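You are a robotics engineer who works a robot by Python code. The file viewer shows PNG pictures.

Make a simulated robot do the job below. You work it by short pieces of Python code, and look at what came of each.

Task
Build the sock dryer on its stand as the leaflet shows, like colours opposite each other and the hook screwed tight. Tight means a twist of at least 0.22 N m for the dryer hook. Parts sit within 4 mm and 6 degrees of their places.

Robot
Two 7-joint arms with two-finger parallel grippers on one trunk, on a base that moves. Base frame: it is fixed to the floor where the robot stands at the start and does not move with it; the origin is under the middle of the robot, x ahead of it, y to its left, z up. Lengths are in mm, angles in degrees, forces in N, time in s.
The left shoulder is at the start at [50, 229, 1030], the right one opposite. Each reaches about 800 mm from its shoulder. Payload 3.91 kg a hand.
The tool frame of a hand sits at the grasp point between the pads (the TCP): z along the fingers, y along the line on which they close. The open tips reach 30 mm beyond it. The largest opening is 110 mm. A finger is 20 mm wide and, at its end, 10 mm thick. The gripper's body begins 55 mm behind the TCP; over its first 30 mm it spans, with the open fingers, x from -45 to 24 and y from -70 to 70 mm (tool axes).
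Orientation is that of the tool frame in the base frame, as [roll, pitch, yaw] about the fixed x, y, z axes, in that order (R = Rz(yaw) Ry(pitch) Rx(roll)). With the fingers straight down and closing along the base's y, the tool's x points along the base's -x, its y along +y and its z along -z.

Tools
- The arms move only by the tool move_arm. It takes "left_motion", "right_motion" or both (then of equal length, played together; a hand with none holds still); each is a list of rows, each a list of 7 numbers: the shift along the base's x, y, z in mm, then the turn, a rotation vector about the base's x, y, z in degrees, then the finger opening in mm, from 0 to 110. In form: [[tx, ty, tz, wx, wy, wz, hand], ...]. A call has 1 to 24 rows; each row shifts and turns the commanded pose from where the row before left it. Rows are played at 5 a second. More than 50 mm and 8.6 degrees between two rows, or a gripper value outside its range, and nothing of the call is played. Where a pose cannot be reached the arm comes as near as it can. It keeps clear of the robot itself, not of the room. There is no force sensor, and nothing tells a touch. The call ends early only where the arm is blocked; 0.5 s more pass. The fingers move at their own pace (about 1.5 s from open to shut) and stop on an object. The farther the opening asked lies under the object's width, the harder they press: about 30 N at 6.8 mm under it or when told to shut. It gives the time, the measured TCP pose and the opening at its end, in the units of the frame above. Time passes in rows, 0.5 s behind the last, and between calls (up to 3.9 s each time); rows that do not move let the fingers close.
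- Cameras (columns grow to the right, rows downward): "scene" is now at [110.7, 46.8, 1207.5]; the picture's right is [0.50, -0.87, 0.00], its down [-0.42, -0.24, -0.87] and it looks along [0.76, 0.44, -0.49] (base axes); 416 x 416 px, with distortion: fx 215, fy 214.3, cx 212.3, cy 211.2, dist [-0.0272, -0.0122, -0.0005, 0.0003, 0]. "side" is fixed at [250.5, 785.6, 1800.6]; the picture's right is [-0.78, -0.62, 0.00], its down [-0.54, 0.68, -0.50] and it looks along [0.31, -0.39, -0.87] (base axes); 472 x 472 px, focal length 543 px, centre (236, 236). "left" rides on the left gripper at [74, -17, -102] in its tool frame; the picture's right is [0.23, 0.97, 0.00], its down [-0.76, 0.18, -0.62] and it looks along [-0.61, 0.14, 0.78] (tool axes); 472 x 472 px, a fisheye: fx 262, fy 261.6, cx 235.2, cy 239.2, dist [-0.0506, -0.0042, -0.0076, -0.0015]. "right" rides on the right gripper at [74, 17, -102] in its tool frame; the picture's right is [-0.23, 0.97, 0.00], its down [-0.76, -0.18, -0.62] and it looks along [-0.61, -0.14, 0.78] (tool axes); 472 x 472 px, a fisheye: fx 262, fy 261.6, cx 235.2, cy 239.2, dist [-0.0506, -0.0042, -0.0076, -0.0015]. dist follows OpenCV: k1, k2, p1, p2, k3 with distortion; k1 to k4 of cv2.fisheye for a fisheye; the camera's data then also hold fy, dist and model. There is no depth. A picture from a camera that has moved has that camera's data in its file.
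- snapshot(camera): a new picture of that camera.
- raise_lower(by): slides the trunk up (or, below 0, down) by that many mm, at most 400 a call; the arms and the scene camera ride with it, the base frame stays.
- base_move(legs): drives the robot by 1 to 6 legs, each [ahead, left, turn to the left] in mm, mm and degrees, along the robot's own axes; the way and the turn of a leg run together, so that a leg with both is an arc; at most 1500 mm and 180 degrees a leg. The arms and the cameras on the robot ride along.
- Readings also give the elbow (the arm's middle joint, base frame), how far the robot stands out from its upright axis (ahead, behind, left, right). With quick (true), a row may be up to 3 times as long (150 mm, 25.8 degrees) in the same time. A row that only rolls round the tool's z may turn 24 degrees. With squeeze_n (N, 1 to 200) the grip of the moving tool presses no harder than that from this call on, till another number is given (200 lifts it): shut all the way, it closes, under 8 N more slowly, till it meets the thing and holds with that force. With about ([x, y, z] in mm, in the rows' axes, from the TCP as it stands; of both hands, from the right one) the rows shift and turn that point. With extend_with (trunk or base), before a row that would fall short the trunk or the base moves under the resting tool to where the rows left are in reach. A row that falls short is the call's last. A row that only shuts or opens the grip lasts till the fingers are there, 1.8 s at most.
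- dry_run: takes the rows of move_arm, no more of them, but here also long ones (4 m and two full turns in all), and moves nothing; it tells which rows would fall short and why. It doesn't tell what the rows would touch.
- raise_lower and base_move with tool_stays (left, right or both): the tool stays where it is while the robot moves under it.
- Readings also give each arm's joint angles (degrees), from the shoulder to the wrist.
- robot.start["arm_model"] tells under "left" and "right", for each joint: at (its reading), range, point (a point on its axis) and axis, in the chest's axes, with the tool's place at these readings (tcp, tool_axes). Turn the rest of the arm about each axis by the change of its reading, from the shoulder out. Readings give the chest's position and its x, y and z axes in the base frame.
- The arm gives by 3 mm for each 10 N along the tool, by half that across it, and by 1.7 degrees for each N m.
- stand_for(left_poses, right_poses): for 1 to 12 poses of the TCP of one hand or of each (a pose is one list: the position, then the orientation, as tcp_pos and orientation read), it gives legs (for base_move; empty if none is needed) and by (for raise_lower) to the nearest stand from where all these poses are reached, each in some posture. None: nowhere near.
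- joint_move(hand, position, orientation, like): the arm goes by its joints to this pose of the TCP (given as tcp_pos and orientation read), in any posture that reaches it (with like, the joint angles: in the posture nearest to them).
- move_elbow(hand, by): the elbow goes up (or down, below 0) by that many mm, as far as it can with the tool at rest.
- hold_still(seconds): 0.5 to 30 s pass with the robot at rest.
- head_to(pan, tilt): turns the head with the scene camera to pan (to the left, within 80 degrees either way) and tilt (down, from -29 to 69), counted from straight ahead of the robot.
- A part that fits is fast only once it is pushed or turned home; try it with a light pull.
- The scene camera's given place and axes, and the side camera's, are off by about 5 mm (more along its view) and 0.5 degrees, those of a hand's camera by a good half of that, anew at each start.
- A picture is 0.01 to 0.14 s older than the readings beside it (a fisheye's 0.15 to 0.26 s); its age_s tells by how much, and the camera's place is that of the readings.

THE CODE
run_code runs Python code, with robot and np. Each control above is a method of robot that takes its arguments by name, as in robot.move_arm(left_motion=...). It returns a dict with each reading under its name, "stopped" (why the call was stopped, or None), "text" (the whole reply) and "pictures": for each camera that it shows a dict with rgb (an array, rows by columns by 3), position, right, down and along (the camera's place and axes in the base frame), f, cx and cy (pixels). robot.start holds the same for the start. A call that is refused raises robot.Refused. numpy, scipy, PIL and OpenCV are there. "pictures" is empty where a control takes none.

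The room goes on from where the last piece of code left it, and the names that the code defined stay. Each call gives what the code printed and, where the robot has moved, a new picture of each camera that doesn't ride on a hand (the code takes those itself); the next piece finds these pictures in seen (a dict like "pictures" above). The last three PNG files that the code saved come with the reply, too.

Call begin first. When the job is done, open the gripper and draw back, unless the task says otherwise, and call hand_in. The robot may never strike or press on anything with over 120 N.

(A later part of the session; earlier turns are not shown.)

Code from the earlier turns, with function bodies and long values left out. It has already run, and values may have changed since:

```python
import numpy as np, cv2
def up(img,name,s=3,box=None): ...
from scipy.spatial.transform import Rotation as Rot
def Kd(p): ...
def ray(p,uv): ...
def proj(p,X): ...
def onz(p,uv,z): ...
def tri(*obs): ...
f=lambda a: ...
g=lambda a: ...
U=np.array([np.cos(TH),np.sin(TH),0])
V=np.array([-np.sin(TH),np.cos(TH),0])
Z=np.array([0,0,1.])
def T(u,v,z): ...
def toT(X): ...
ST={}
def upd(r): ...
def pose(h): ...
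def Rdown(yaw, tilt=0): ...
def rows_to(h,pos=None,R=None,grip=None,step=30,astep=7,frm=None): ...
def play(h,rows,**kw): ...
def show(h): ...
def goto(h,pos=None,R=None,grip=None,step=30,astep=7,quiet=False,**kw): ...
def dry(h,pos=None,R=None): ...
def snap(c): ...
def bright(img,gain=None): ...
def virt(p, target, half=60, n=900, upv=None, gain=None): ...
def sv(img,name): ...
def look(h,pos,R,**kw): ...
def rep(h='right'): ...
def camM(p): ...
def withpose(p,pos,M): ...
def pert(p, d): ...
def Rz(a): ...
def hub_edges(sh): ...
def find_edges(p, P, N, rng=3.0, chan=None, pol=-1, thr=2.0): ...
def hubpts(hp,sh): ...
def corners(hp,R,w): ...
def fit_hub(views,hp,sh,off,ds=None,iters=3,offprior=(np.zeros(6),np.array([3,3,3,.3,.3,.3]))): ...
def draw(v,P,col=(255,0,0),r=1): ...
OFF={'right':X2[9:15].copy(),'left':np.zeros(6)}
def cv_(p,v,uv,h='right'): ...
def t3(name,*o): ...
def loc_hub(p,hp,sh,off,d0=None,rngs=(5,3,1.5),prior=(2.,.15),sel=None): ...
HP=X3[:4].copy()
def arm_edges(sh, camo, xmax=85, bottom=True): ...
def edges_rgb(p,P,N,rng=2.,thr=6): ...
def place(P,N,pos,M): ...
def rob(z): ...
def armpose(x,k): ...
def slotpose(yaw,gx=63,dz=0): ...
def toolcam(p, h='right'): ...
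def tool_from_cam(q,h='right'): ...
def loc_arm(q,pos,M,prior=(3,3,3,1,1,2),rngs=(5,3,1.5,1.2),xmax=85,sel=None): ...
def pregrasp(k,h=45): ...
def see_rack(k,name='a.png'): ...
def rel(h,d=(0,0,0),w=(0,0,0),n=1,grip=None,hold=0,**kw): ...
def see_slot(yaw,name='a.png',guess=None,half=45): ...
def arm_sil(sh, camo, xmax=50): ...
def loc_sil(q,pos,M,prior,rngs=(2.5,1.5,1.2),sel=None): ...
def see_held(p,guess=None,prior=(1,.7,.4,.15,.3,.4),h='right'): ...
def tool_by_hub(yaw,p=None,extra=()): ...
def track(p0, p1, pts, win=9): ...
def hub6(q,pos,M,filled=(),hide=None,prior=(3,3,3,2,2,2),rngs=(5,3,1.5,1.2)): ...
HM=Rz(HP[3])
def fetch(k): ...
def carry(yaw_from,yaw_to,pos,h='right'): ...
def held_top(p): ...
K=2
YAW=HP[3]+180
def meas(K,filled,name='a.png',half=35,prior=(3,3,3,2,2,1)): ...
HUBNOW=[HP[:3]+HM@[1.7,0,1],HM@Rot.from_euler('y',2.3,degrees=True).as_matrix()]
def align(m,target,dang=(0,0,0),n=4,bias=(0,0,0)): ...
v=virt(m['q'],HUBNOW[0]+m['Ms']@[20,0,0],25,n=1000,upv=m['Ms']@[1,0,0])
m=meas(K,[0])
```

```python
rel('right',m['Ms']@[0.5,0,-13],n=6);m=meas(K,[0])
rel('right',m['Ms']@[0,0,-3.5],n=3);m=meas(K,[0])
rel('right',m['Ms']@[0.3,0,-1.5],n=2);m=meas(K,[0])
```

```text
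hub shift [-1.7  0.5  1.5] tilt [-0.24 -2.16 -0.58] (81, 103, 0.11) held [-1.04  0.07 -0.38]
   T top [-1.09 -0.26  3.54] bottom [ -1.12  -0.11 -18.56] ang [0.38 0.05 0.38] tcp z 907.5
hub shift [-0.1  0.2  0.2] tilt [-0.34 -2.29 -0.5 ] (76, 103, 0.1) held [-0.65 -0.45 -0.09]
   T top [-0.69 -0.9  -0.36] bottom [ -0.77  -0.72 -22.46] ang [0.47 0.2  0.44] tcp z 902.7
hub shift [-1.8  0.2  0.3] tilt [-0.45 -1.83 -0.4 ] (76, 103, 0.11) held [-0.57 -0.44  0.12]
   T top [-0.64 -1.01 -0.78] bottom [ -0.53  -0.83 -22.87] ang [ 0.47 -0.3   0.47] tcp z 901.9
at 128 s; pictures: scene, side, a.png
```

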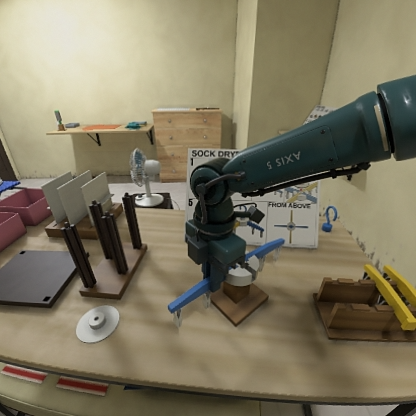

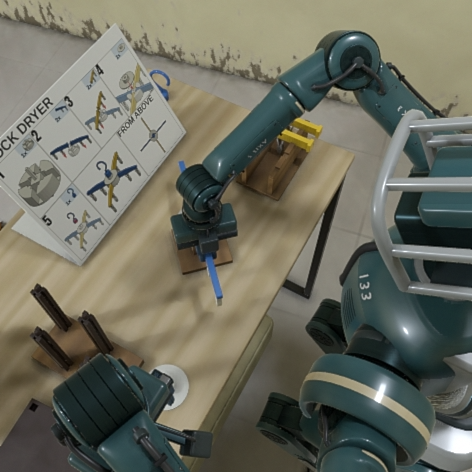

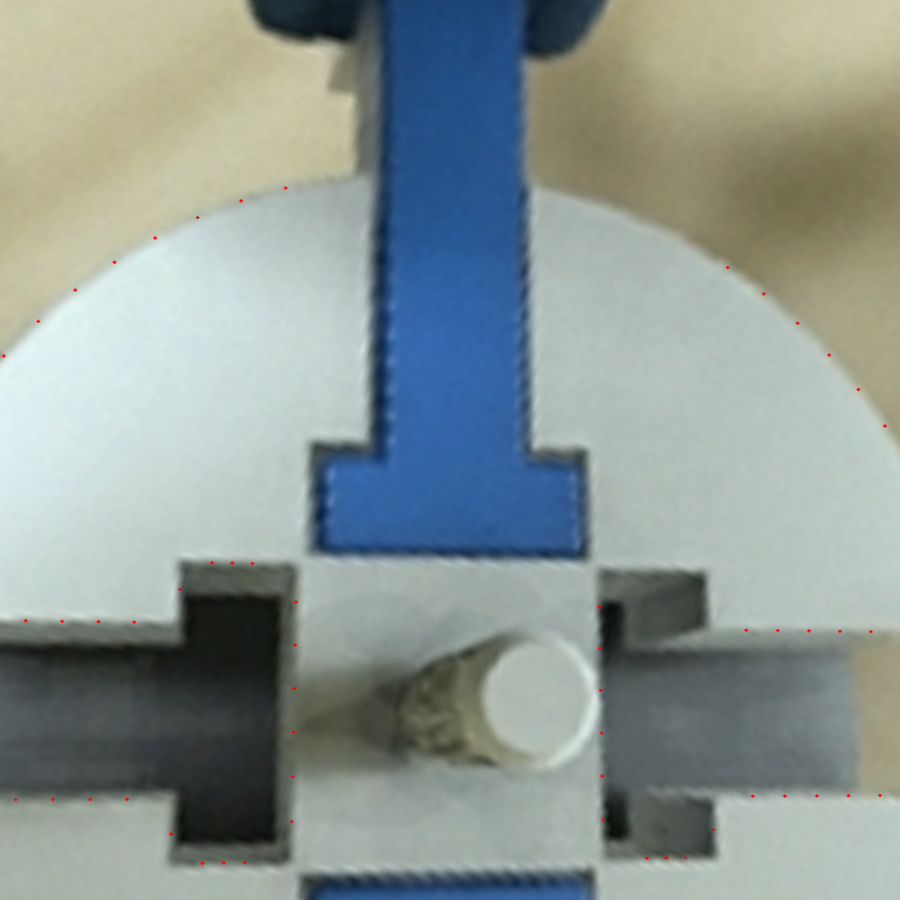

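```python
Ms0=Rz(HP[3]+90*K)
rel('right',Ms0@[1.4,0,-3.2],Ms0@[0,2.1,0],n=5);m=meas(K,[0])
rel('right',grip=14,hold=1);rel('right',grip=30,hold=1)
rel('right',[0,0,30],n=4)
upd(robot.hold_still(seconds=.5));p=snap('right');q=pert(p,OFF['right'])
a,b_,P,info=hub6(q,HP[:3],HM,filled=[0,2]);print(info)
sv(draw(virt(q,a,60,n=800,upv=U),P)['rgb'],'b.png')
rel('right',[0,0,100],n=4);show('right')
```

```text
hub shift [-2.3  0.4  0.3] tilt [-0.31 -0.25 -0.23] (79, 103, 0.12) held [-0.82 -0.58  0.26]
   T top [-0.58 -1.   -0.8 ] bottom [ -0.42  -0.9  -22.9 ] ang [ 0.24 -0.4   0.38] tcp z 899.9
([0.22, -0.78, -0.26, 1.1, -0.01, -0.21], [0.03, 0.05, 0.09, 0.28, 0.21, 0.06], 103, 112, 0.17)
right tcp [ 607.6  435.  1030.2] T [ 137.9  454.7 1030.2] ori [179.8, 0.1, -35.7] grip 30.0 q [138.7, 0.4, -118.7, 80.2, -36.0, 79.8, 106.3] elbowT [ -16.6  200.1 1258.4] t 134.3
at 134 s; pictures: scene, side, a.png, b.png
```

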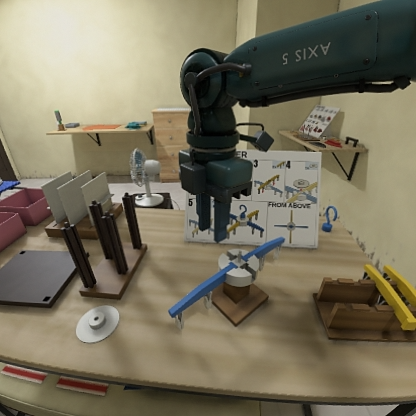

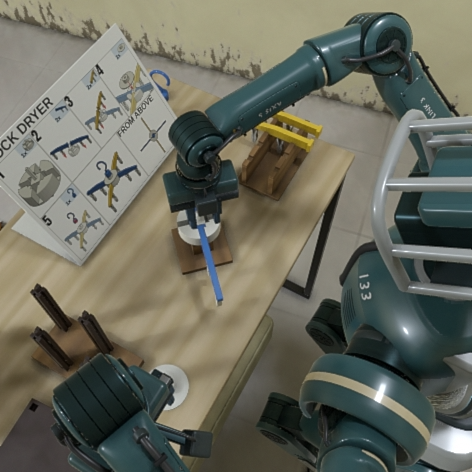

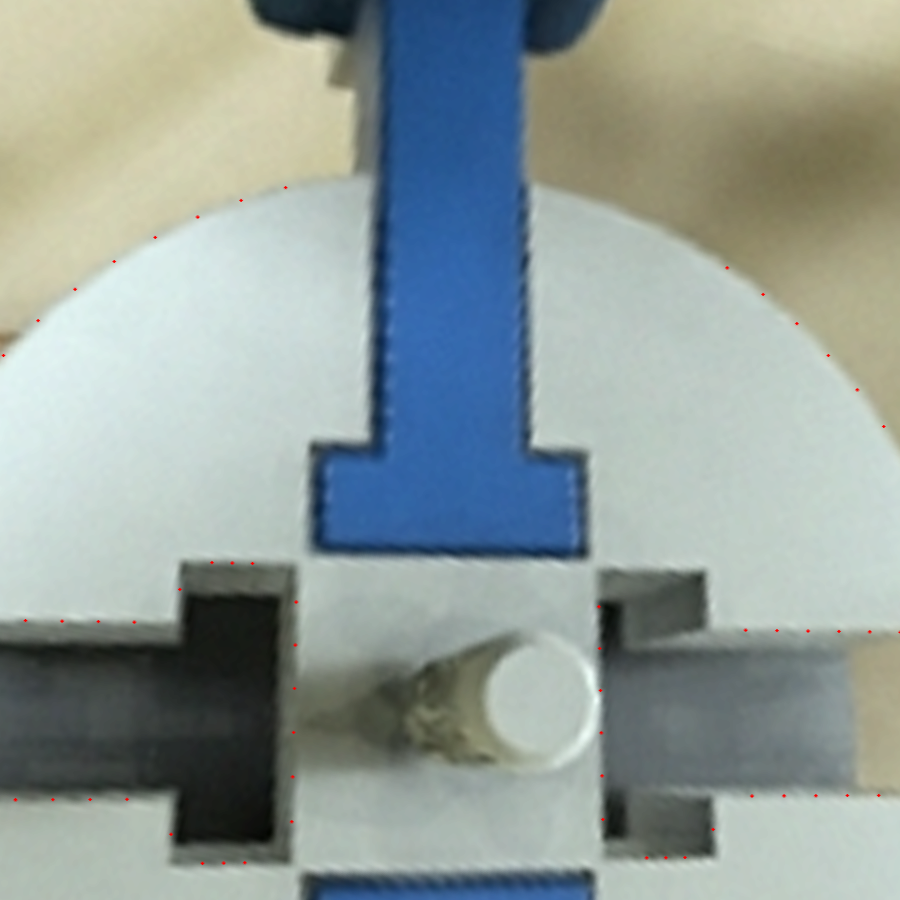

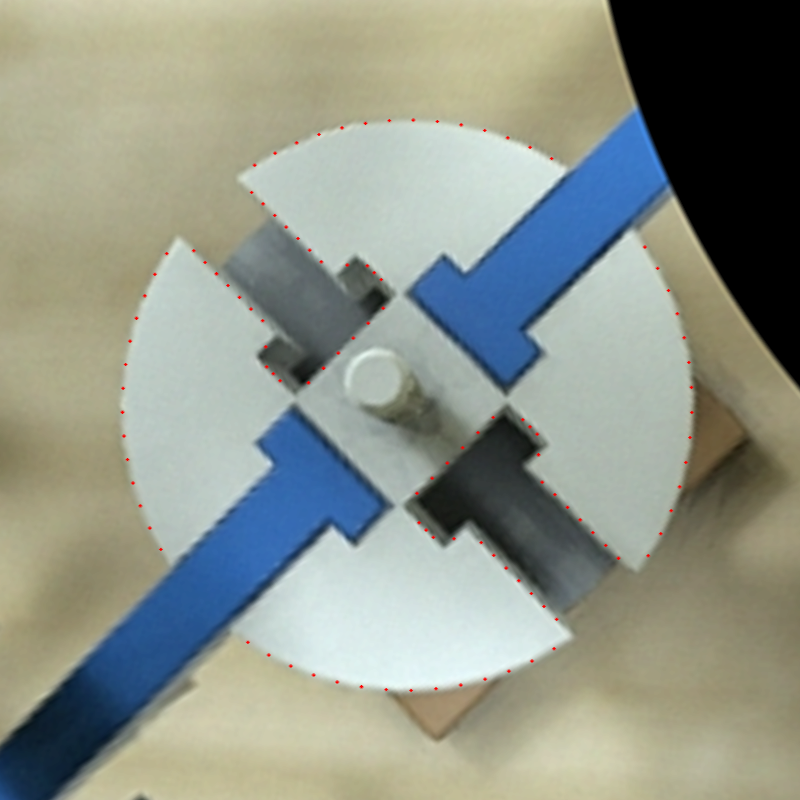

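```python
carry(YAW-360,9.0,T(145,200,1025));show('right')
d,w=fetch(2)
```

```text
right tcp [ 656.6  185.1 1023.9] T [ 145.9  200.2 1023.9] ori [-180.0, 0.5, -171.1] grip 30.0 q [115.6, 47.6, -89.4, 102.1, -68.9, 104.8, -122.5] elbowT [ -24.   -32.8 1126.6] t 140.7
(array([-0.13, -0.78, -1.35,  0.01,  0.  , -0.05]), 45, 51, 0.11)
to go (u,v,z) [ -0.5  -3.3 -32.5] turn [-0.05 -0.08  0.06]
(array([-1.57,  0.04, -0.85,  0.01,  0.22, -0.17]), 48, 58, 0.1)
to go (u,v,z) [0.9 1.7 1.6] turn [-0.   -0.05 -0.01]
right tcp [670.3  83.5 879.1] T [143.   97.7 879.1] ori [-180.0, 0.0, -171.1] grip 30.0 q [102.2, 66.5, -97.8, 110.0, -84.3, 91.5, -136.4] elbowT [ -90.5  -91.7 1059.3] t 145.8
at 146 s; pictures: scene, side, a.png
```

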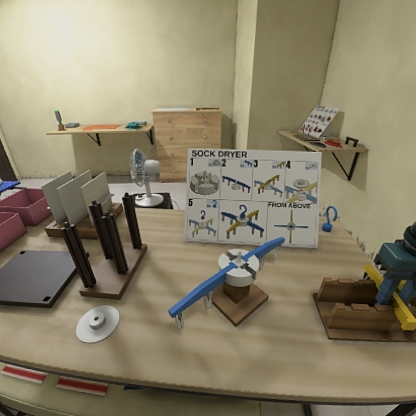

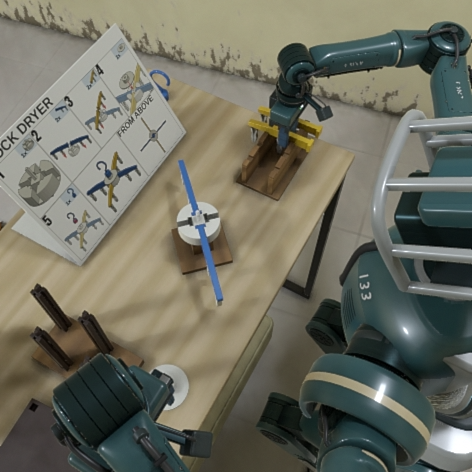

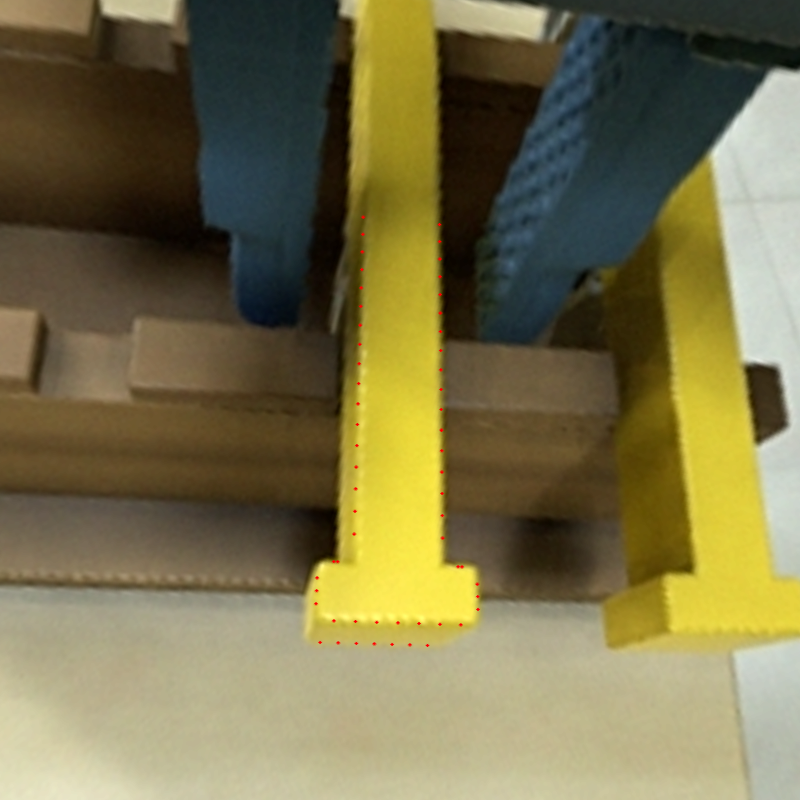

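```python
rel('right',0.8*U+1.4*V+1.8*Z,n=2);d,w=see_rack(2)
rel('right',grip=0,hold=2);print(ST['right_grip_width']);d,w=see_rack(2)
rel('right',[0,0,20],n=4);rel('right',[0,0,130],n=5)
upd(robot.hold_still(seconds=.5));print('held',held_top(snap('right')).round(2))
K=1;YAW=HP[3]+90
carry(9.0,YAW,slotpose(YAW,dz=130)[0]);show('right')
goto('right',*slotpose(YAW,dz=48),step=20)
HUBNOW=[HP[:3].copy(),HM.copy()]
m=meas(K,[0,2],half=50)
```

```text
(array([-1.6 , -1.09, -0.95, -0.01,  0.  , -0.12]), 44, 51, 0.1)
to go (u,v,z) [-0.4 -0.4 -0.4] turn [ 0.08  0.   -0.02]
11.0
(array([-1.5 , -0.51, -0.9 , -0.  , -0.01, -0.4 ]), 44, 51, 0.1)
to go (u,v,z) [-0.3 -0.1 -0.4] turn [ 0.08  0.01 -0.28]
held [-0.35 -1.08  1.18]
right tcp [ 707.6  453.  1028.7] T [ 239.5  456.3 1028.7] ori [-179.8, -0.3, -125.9] grip 11.0 q [111.3, -5.3, -88.2, 47.5, -74.1, 104.3, -169.8] elbowT [  57.5  230.3 1141.2] t 155.1
right tcp [709.7 453.1 948.3] T [241.6 456.1 948.3] ori [179.9, 0.0, -125.9] grip 11.0 q [103.6, -1.0, -91.1, 58.2, -77.7, 96.0, -165.2] elbowT [  74.5  206.  1104. ] t 156.4
hub shift [ 0.  -1.6 -0.8] tilt [ 0.01 -0.67  0.04] (79, 79, 0.1) held [-0.87  0.08 -0.42]
   T top [-0.68  1.2  48.13] bottom [-0.94  1.22 26.03] ang [ 0.06  0.67 -0.29] tcp z 948.4
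at 157 s; pictures: scene, side, a.png
```

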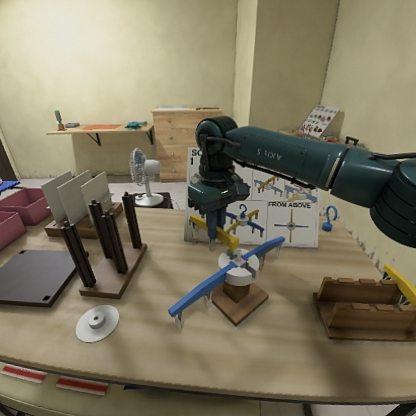

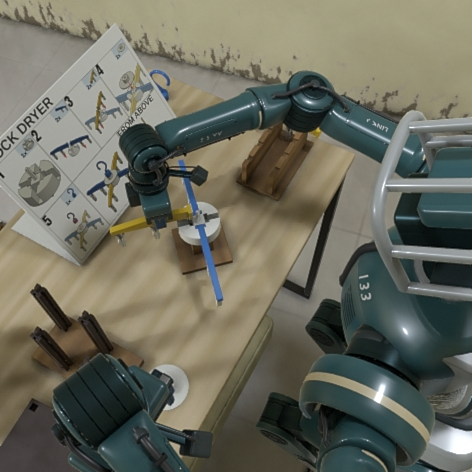

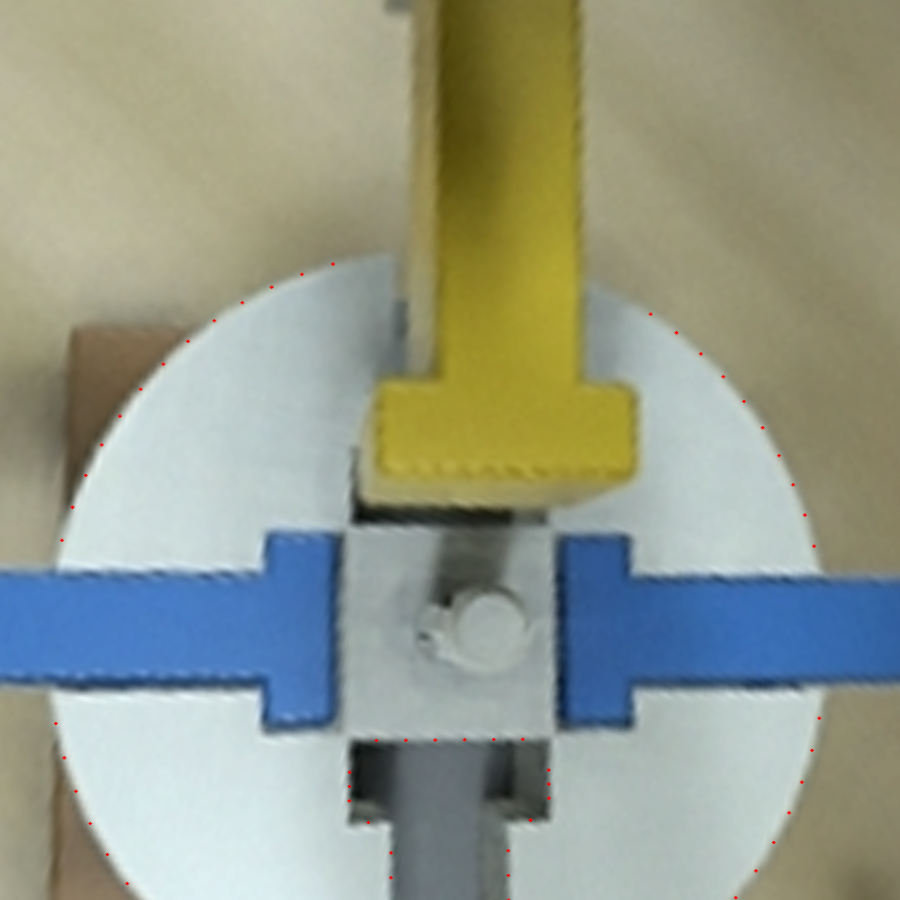

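```python
def close_view(m,name='a.png'):
    v=virt(m['q'],HUBNOW[0]+m['Ms']@[20,0,0],25,n=1000,upv=m['Ms']@[1,0,0]);sv(v['rgb'],name)
align(m,(-0.3,-0.1,4),(0,-0.3,0.1))
m=meas(K,[0,2]);close_view(m)
```

```text
move [  1.4   -0.11 -21.69] [ 0.24 -0.18  0.1 ]
hub shift [-1.   0.7 -0.3] tilt [-0.   -0.82  0.07] (78, 79, 0.1) held [-0.51  0.08 -0.35]
   T top [ 0.59 -0.94 26.94] bottom [ 0.33 -0.88  4.84] ang [ 0.15  0.7  -0.3 ] tcp z 926.9
at 159 s; pictures: scene, side, a.png
```

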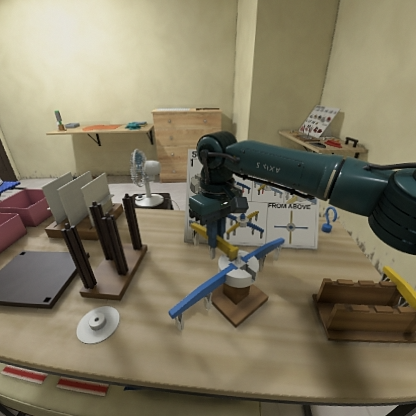

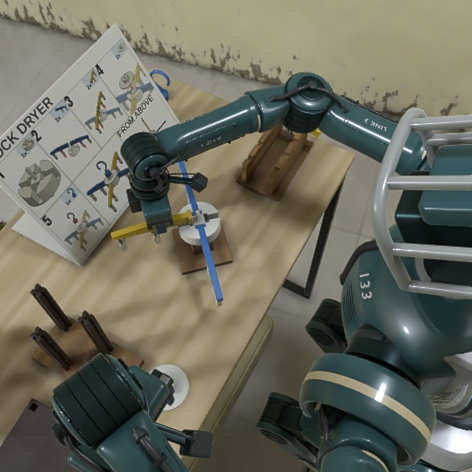

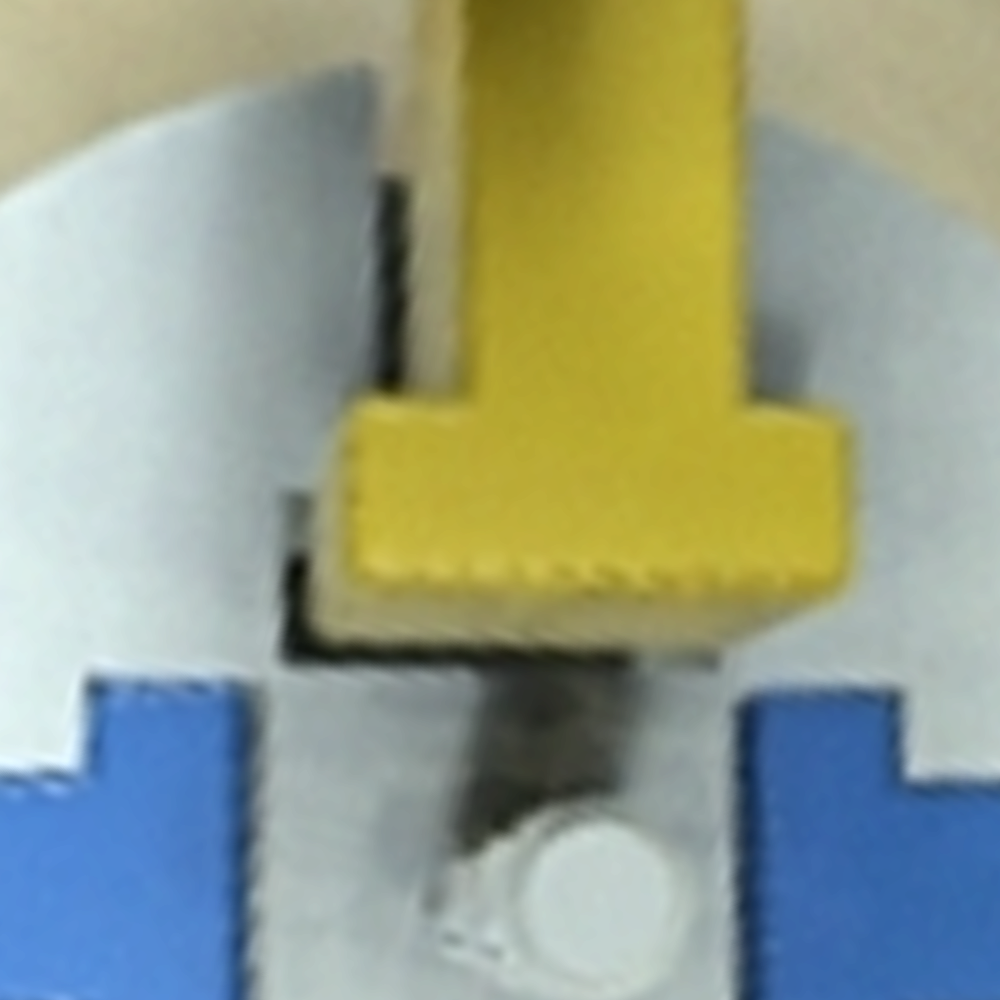

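```python
rel('right',m['Ms']@[-0.1,0.65,-2.5],n=2)
m=meas(K,[0,2]);close_view(m)
```

```text
hub shift [-0.1  0.1 -0. ] tilt [-0.38 -0.63  0.12] (78, 79, 0.09) held [-0.57  0.1  -0.38]
   T top [ 1.29  0.04 24.47] bottom [1.03 0.17 2.37] ang [ 0.34  0.67 -0.35] tcp z 924.3
at 160 s; pictures: scene, side, a.png
```

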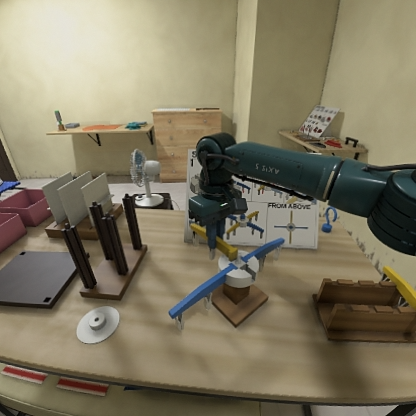

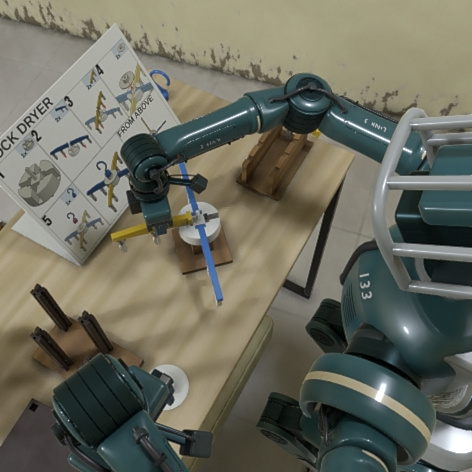

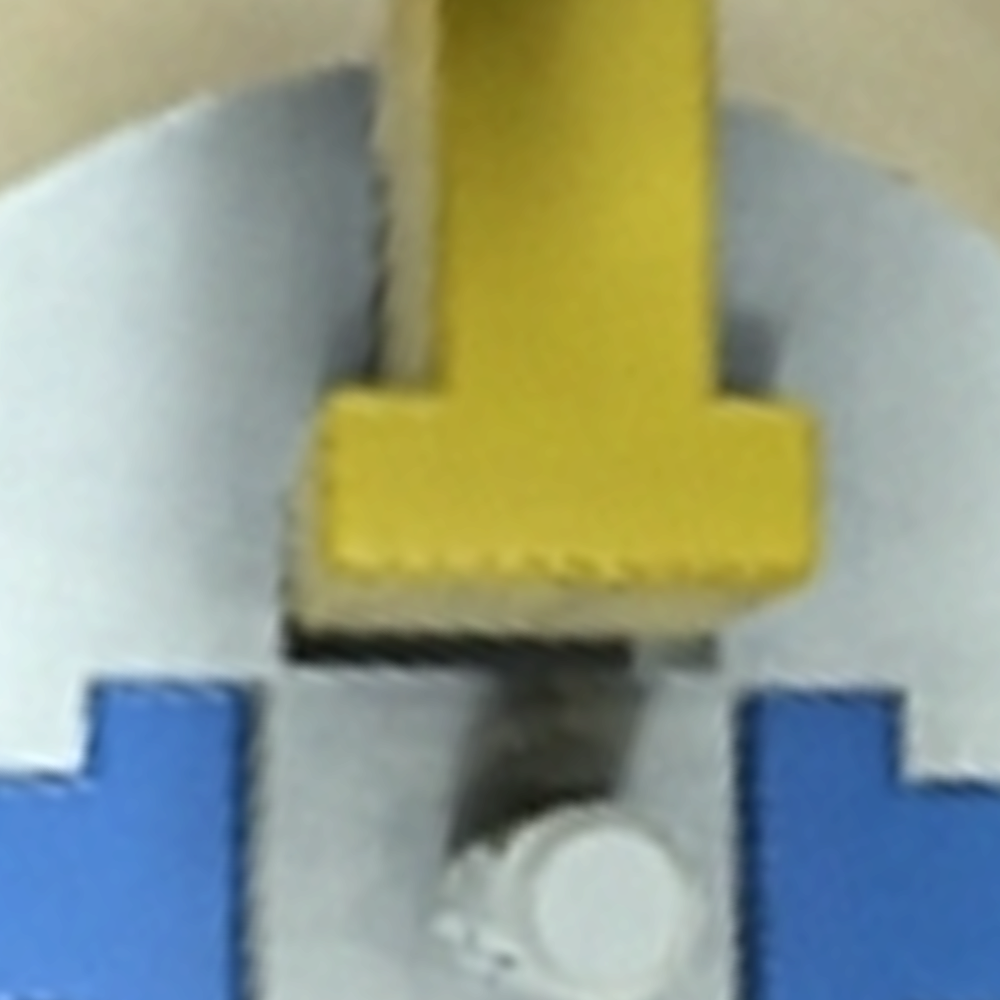

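```python
rel('right',m['Ms']@[-0.8,-0.35,-0.5],n=2)
m=meas(K,[0,2]);close_view(m)
```

```text
hub shift [-0.1  0.6 -0.1] tilt [-0.25 -0.65  0.08] (75, 79, 0.1) held [-0.48  0.09 -0.36]
   T top [-0.13 -0.24 24.41] bottom [-0.37 -0.13  2.32] ang [ 0.29  0.61 -0.32] tcp z 925.2
at 161 s; pictures: scene, side, a.png
```

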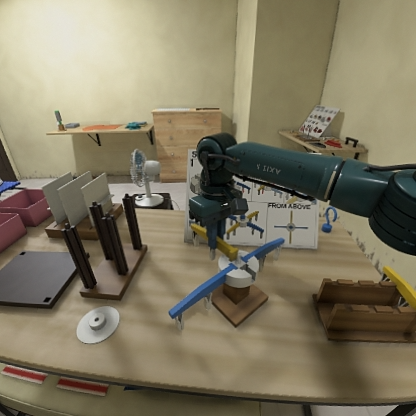

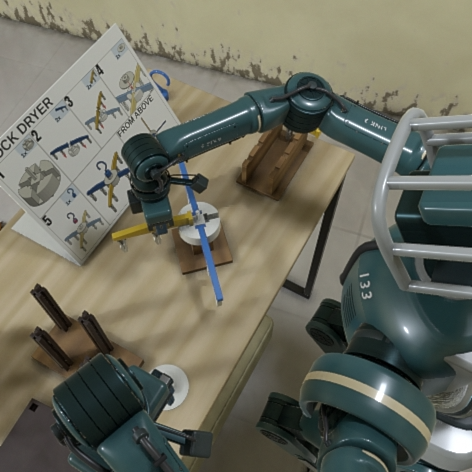

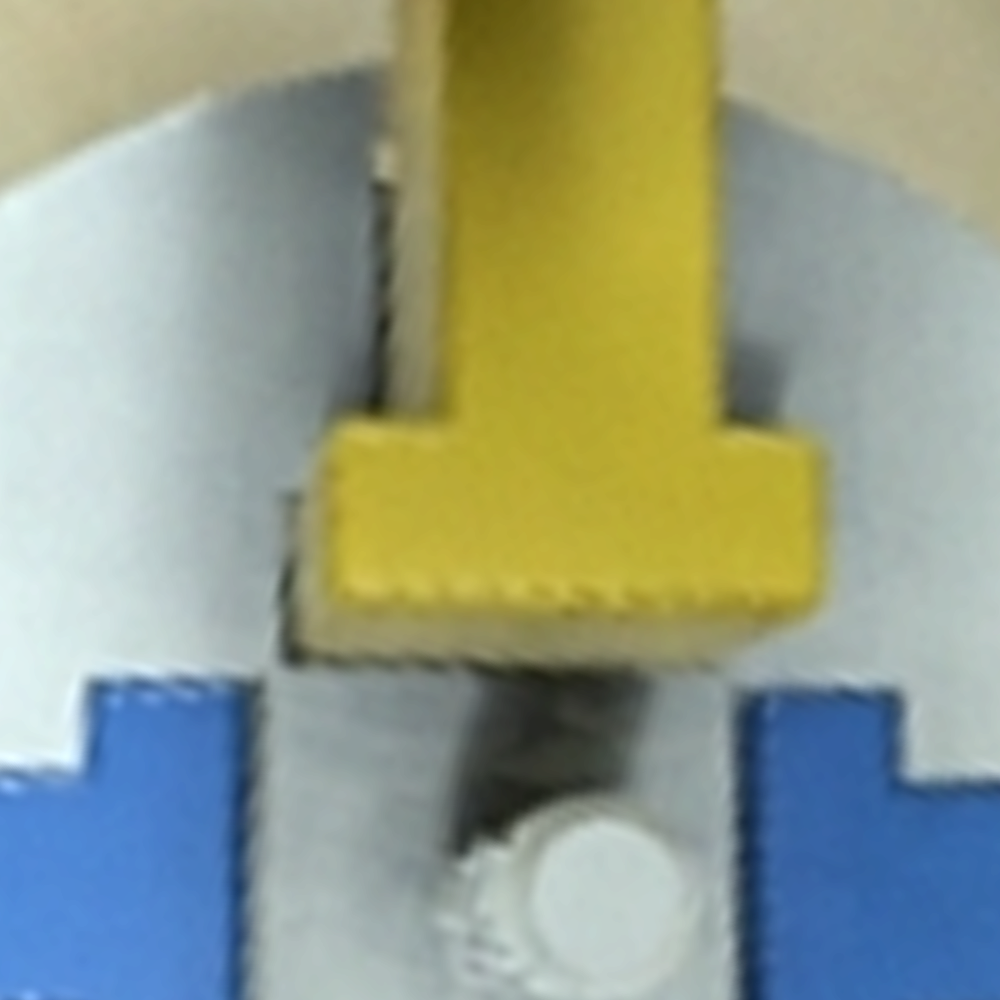

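```python
rel('right',m['Ms']@[0.4,0,-0.8],n=1);rel('right',m['Ms']@[0,0,-5.2],n=4)
m=meas(K,[0,2]);close_view(m)
```

```text
hub shift [ 0.   0.5 -0.3] tilt [-0.13 -0.72 -0.02] (78, 79, 0.1) held [-0.45  0.11 -0.38]
   T top [ 0.51 -0.54 18.38] bottom [ 0.24 -0.45 -3.72] ang [ 0.22  0.71 -0.19] tcp z 919.0
at 163 s; pictures: scene, side, a.png
```

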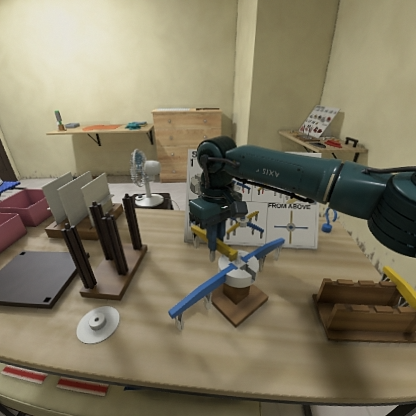

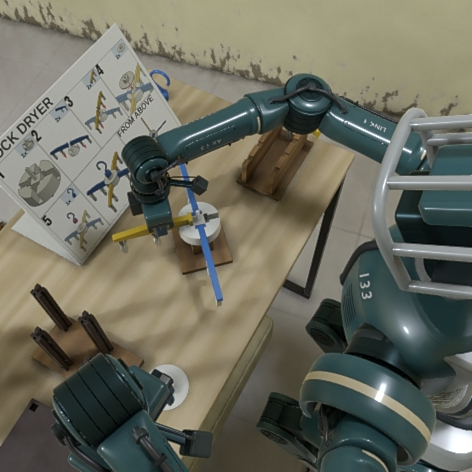

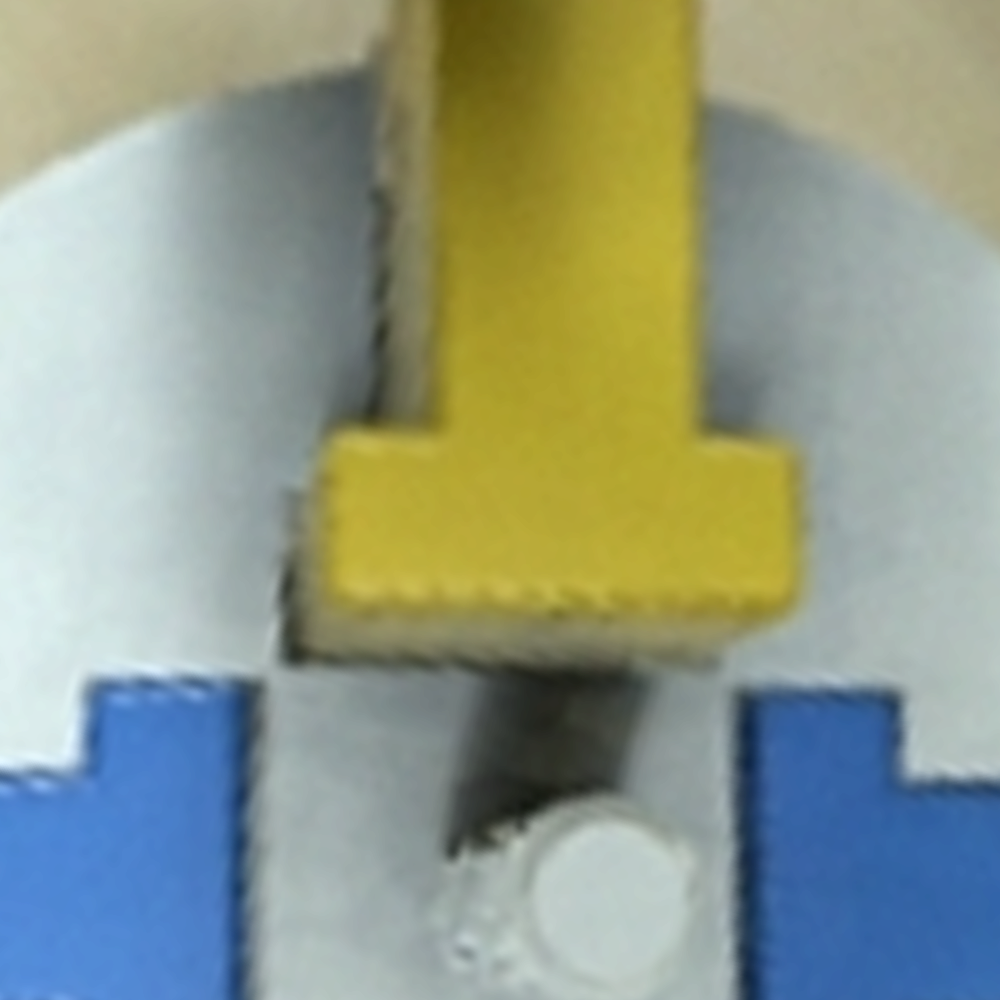

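```python
rel('right',[0,0,-15],n=7);m=meas(K,[0,2])
rel('right',[0,0,-(m['top'][2]+0.8)-0.3],n=3);m=meas(K,[0,2])
rel('right',[0,0,-1.3],n=2);m=meas(K,[0,2])
```

```text
hub shift [-0.   0.1  0.9] tilt [-0.48 -0.5  -0.01] (71, 79, 0.1) held [-0.43  0.01 -0.26]
   T top [-0.22 -0.5   3.96] bottom [ -0.4   -0.31 -18.14] ang [ 0.49  0.46 -0.13] tcp z 903.1
hub shift [-0.3  0.3  0.5] tilt [-0.34 -0.59 -0.13] (70, 79, 0.11) held [-0.89 -0.68  0.65]
   T top [-0.74 -1.17 -0.72] bottom [ -0.89  -1.03 -22.82] ang [0.37 0.38 0.4 ] tcp z 899.3
hub shift [-1.  -0.2  0.5] tilt [-0.48 -0.5  -0.05] (69, 79, 0.13) held [ 0.3  -0.49  0.47]
   T top [ 0.63 -1.25 -0.68] bottom [  0.45  -1.05 -22.78] ang [0.52 0.48 0.25] tcp z 899.0
at 168 s; pictures: scene, side, a.png
```

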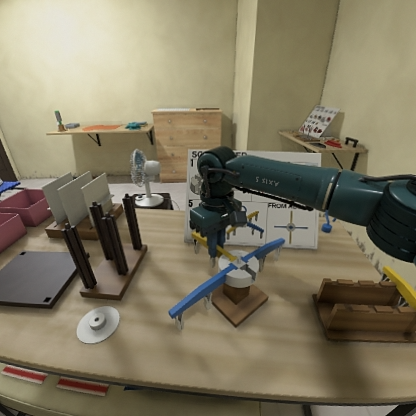

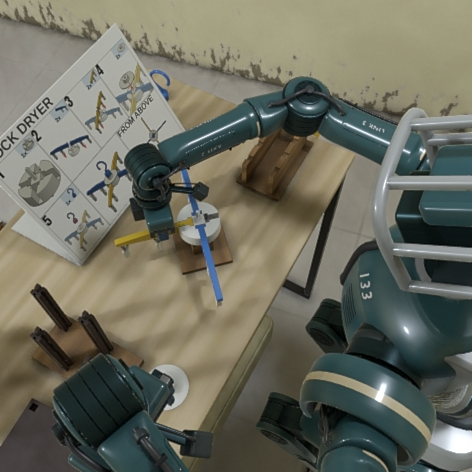

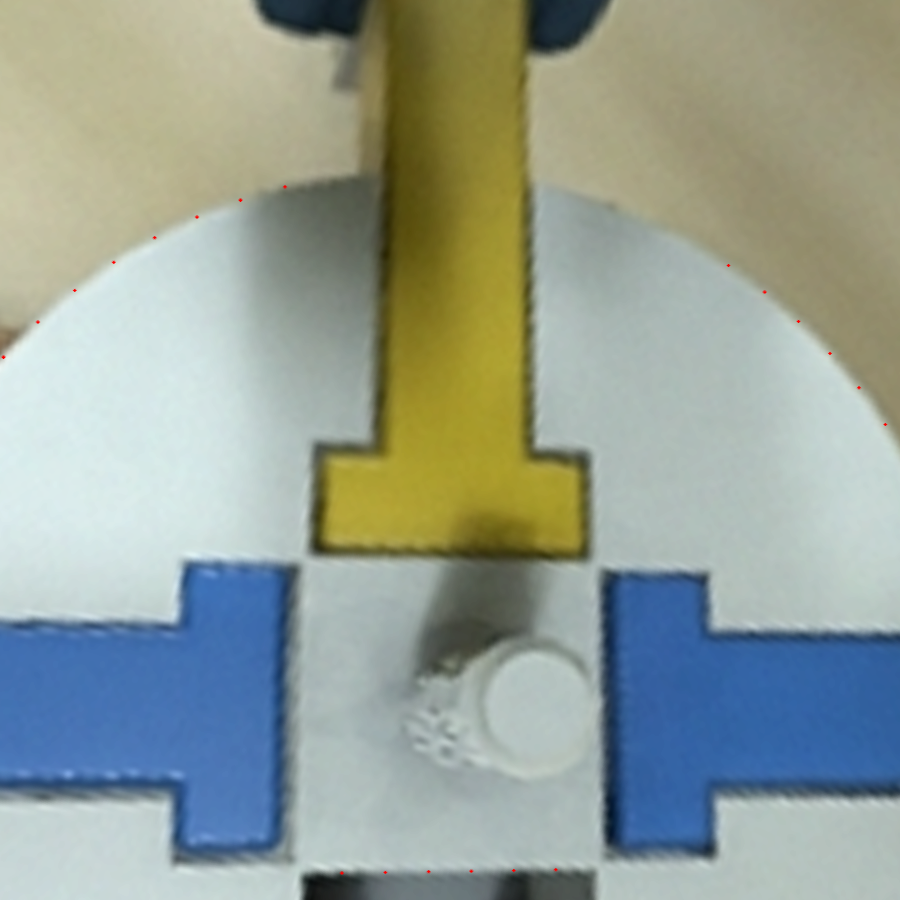

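```python
rel('right',[0,0,1.0],n=1)
rel('right',grip=14,hold=1);rel('right',grip=30,hold=1)
rel('right',[0,0,30],n=4);rel('right',[0,0,100],n=4)
p=look('right',T(160,400,985),Rdown(9.3,10));q=pert(p,OFF['right'])
a,b_,P,info=hub6(q,HP[:3],HM,filled=[0,1,2]);print(info);HUBNOW=[a,b_]
sv(draw(virt(q,a,90,n=800,upv=U),P)['rgb'],'b.png')
goto('right',T(145,200,1020),Rdown(9.3),quiet=True)
d,w=fetch(3)
```

```text
right tcp [638.3 384.  985.4] T [159.9 399.4 985.4] ori [-179.7, 9.9, -170.5] grip 29.8 q [113.9, 17.3, -92.8, 96.0, -76.7, 90.3, -101.9] elbowT [  47.6  111.2 1153.9] t 174.2
([-0.33, -0.48, 0.43, 0.1, 0.17, 0.15], [0.13, 0.1, 0.24, 0.24, 0.24, 0.18], 71, 84, 0.09)
(array([ 1.75, -0.93,  0.13, -0.  ,  0.08, -0.05]), 48, 58, 0.12)
to go (u,v,z) [  1.4  -1.5 -34.7] turn [ 0.14 -0.22  0.14]
(array([ 0.33, -0.49, -1.5 ,  0.  ,  0.02, -0.19]), 40, 51, 0.19)
to go (u,v,z) [ 0.3  1.4 -0.3] turn [ 0.16 -0.17 -0.07]
right tcp [679.3  37.6 880.1] T [144.4  50.9 880.1] ori [-180.0, -0.2, -171.0] grip 29.8 q [104.3, 71.1, -99.9, 106.4, -84.5, 92.5, -144.7] elbowT [-110.7 -104.1 1057. ] t 181.5
at 181 s; pictures: scene, side, b.png, a.png
```

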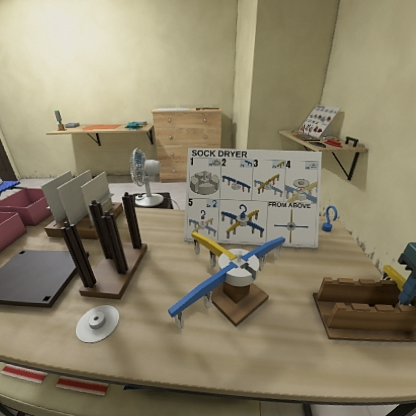

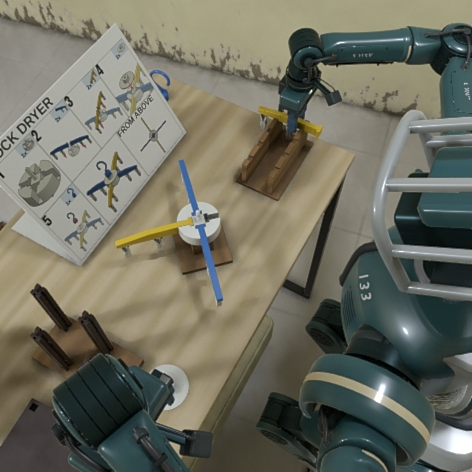

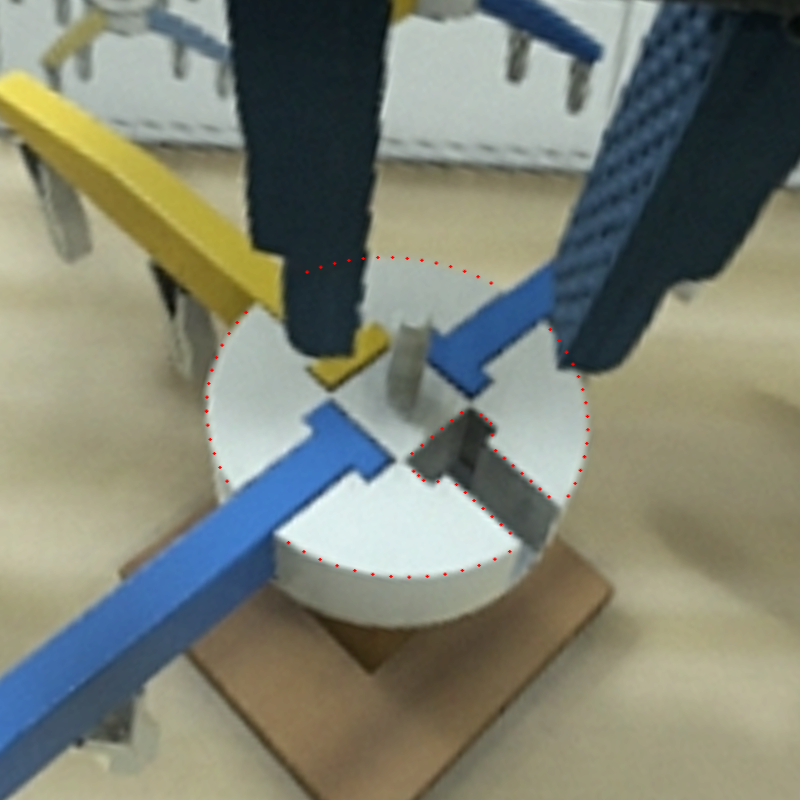

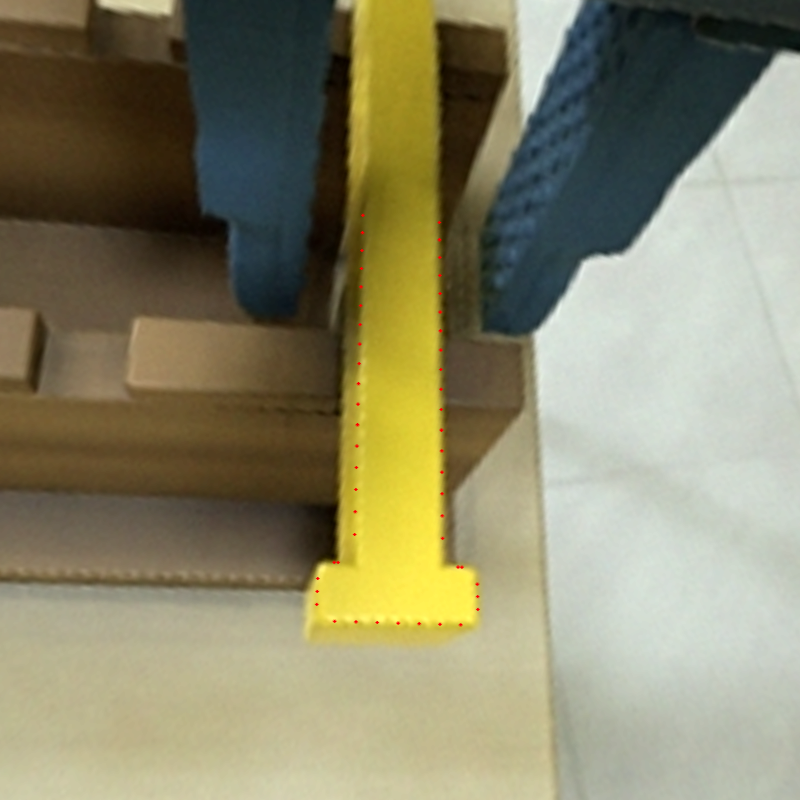

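```python
rel('right',0.2*U+1.1*V,n=2)
rel('right',grip=0,hold=2);print(ST['right_grip_width']);d,w=see_rack(3)
rel('right',[0,0,20],n=4);rel('right',[0,0,130],n=5)
K=3;YAW=HP[3]-90
carry(9.0,YAW,slotpose(YAW,dz=130)[0]);show('right')
goto('right',*slotpose(YAW,dz=48),step=20)
HUBNOW=[HP[:3].copy(),HM.copy()]
m=meas(K,[0,1,2],half=50,prior=(3,3,3,.5,.5,1))
align(m,(0.1,-0.2,4.5),(0,0,-0.5*m['ang'][2]))
m=meas(K,[0,1,2],prior=(3,3,3,.5,.5,1));close_view(m)
```

```text
11.0
(array([-0.32, -1.75, -1.22,  0.  , -0.  , -0.16]), 37, 51, 0.17)
to go (u,v,z) [ 0.2 -0.1  0.9] turn [ 0.18 -0.3  -0.25]
right tcp [ 624.2  328.9 1026.9] T [ 137.1  347.3 1026.9] ori [-179.8, 0.1, 54.4] grip 11.0 q [127.4, 23.6, -103.3, 95.0, -56.0, 90.3, 22.2] elbowT [   6.4   76.8 1205.3] t 190.4
right tcp [621.8 331.9 946.6] T [135.2 350.7 946.6] ori [179.7, -0.3, 53.9] grip 11.0 q [120.9, 24.3, -107.3, 102.8, -63.6, 80.9, 27.4] elbowT [  24.1   72.1 1173.5] t 191.6
hub shift [-1.6  1.5 -0. ] tilt [-0.21 -0.08  0.  ] (40, 51, 0.1) held [ 0.63 -0.08 -0.37]
   T top [ 1.33 -1.62 47.64] bottom [ 1.16 -1.45 25.54] ang [ 0.44  0.45 -0.42] tcp z 947.1
move [ 1.740e+00  1.000e-02 -2.105e+01] [ 0.   -0.    0.21]
hub shift [-0.7  1.9 -1. ] tilt [-0.32  0.12  0.  ] (39, 51, 0.11) held [-0.12  0.04 -0.51]
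   T top [ 0.09 -0.58 27.26] bottom [-0.01 -0.35  5.16] ang [ 0.6   0.24 -0.1 ] tcp z 926.9
at 194 s; pictures: scene, side, a.png
```

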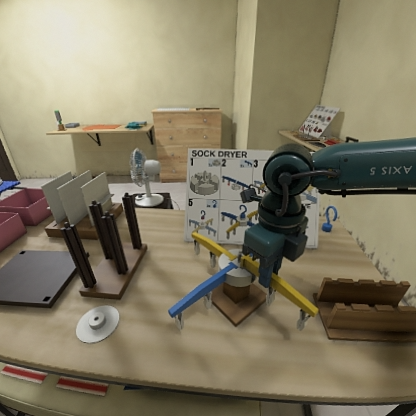

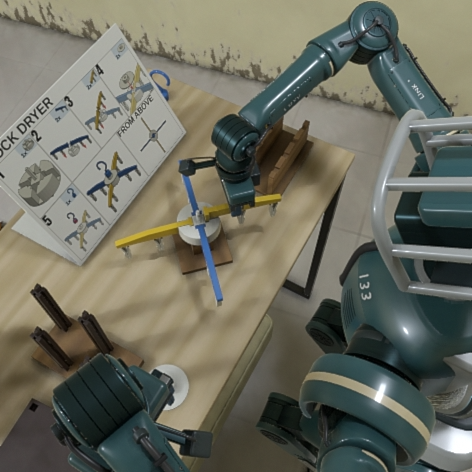

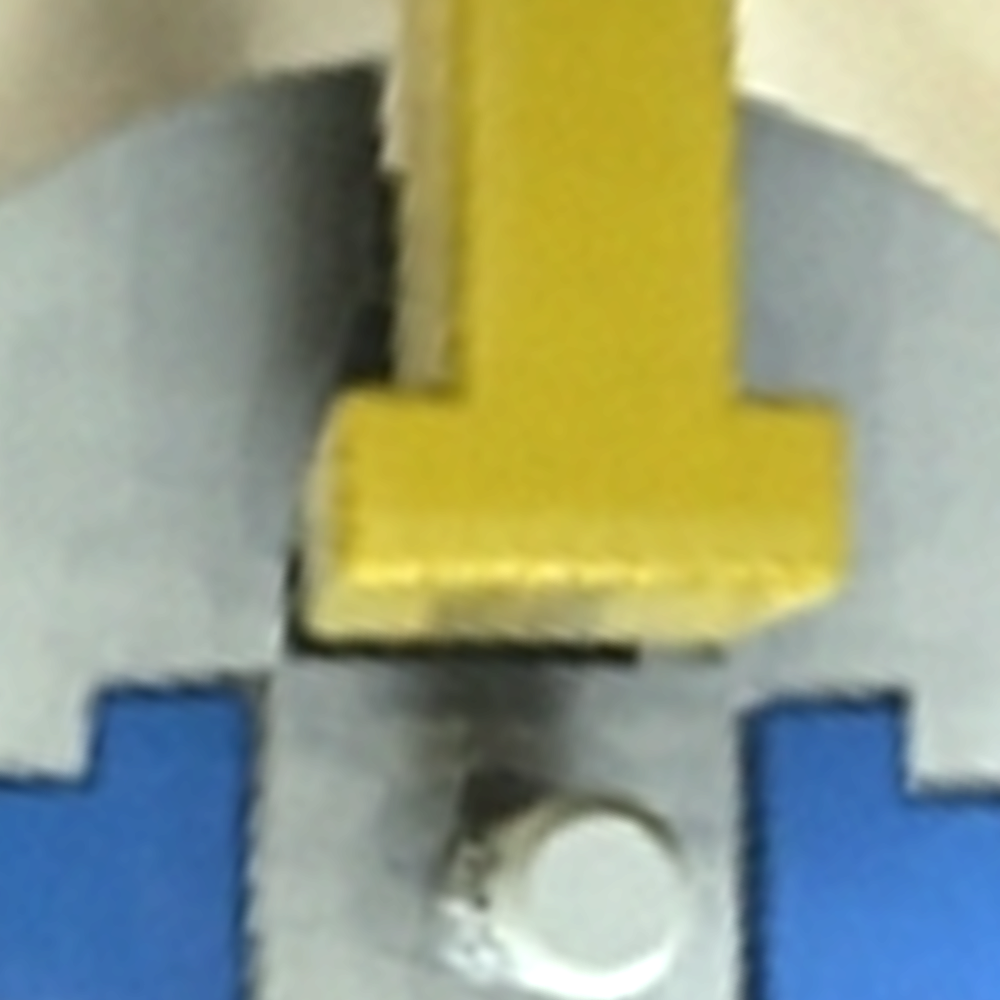

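```python
rel('right',m['Ms']@[0,-0.15,0]+[0,0,-9],n=6)
m=meas(K,[0,1,2],prior=(3,3,3,.5,.5,1));close_view(m)
```

```text
hub shift [-0.5  0.6  1.1] tilt [-0.58  0.23  0.01] (42, 51, 0.1) held [-0.24  0.06 -0.52]
   T top [-0.05 -0.09 18.81] bottom [-0.07  0.22 -3.29] ang [ 0.8   0.05 -0.02] tcp z 919.0
at 196 s; pictures: scene, side, a.png
```

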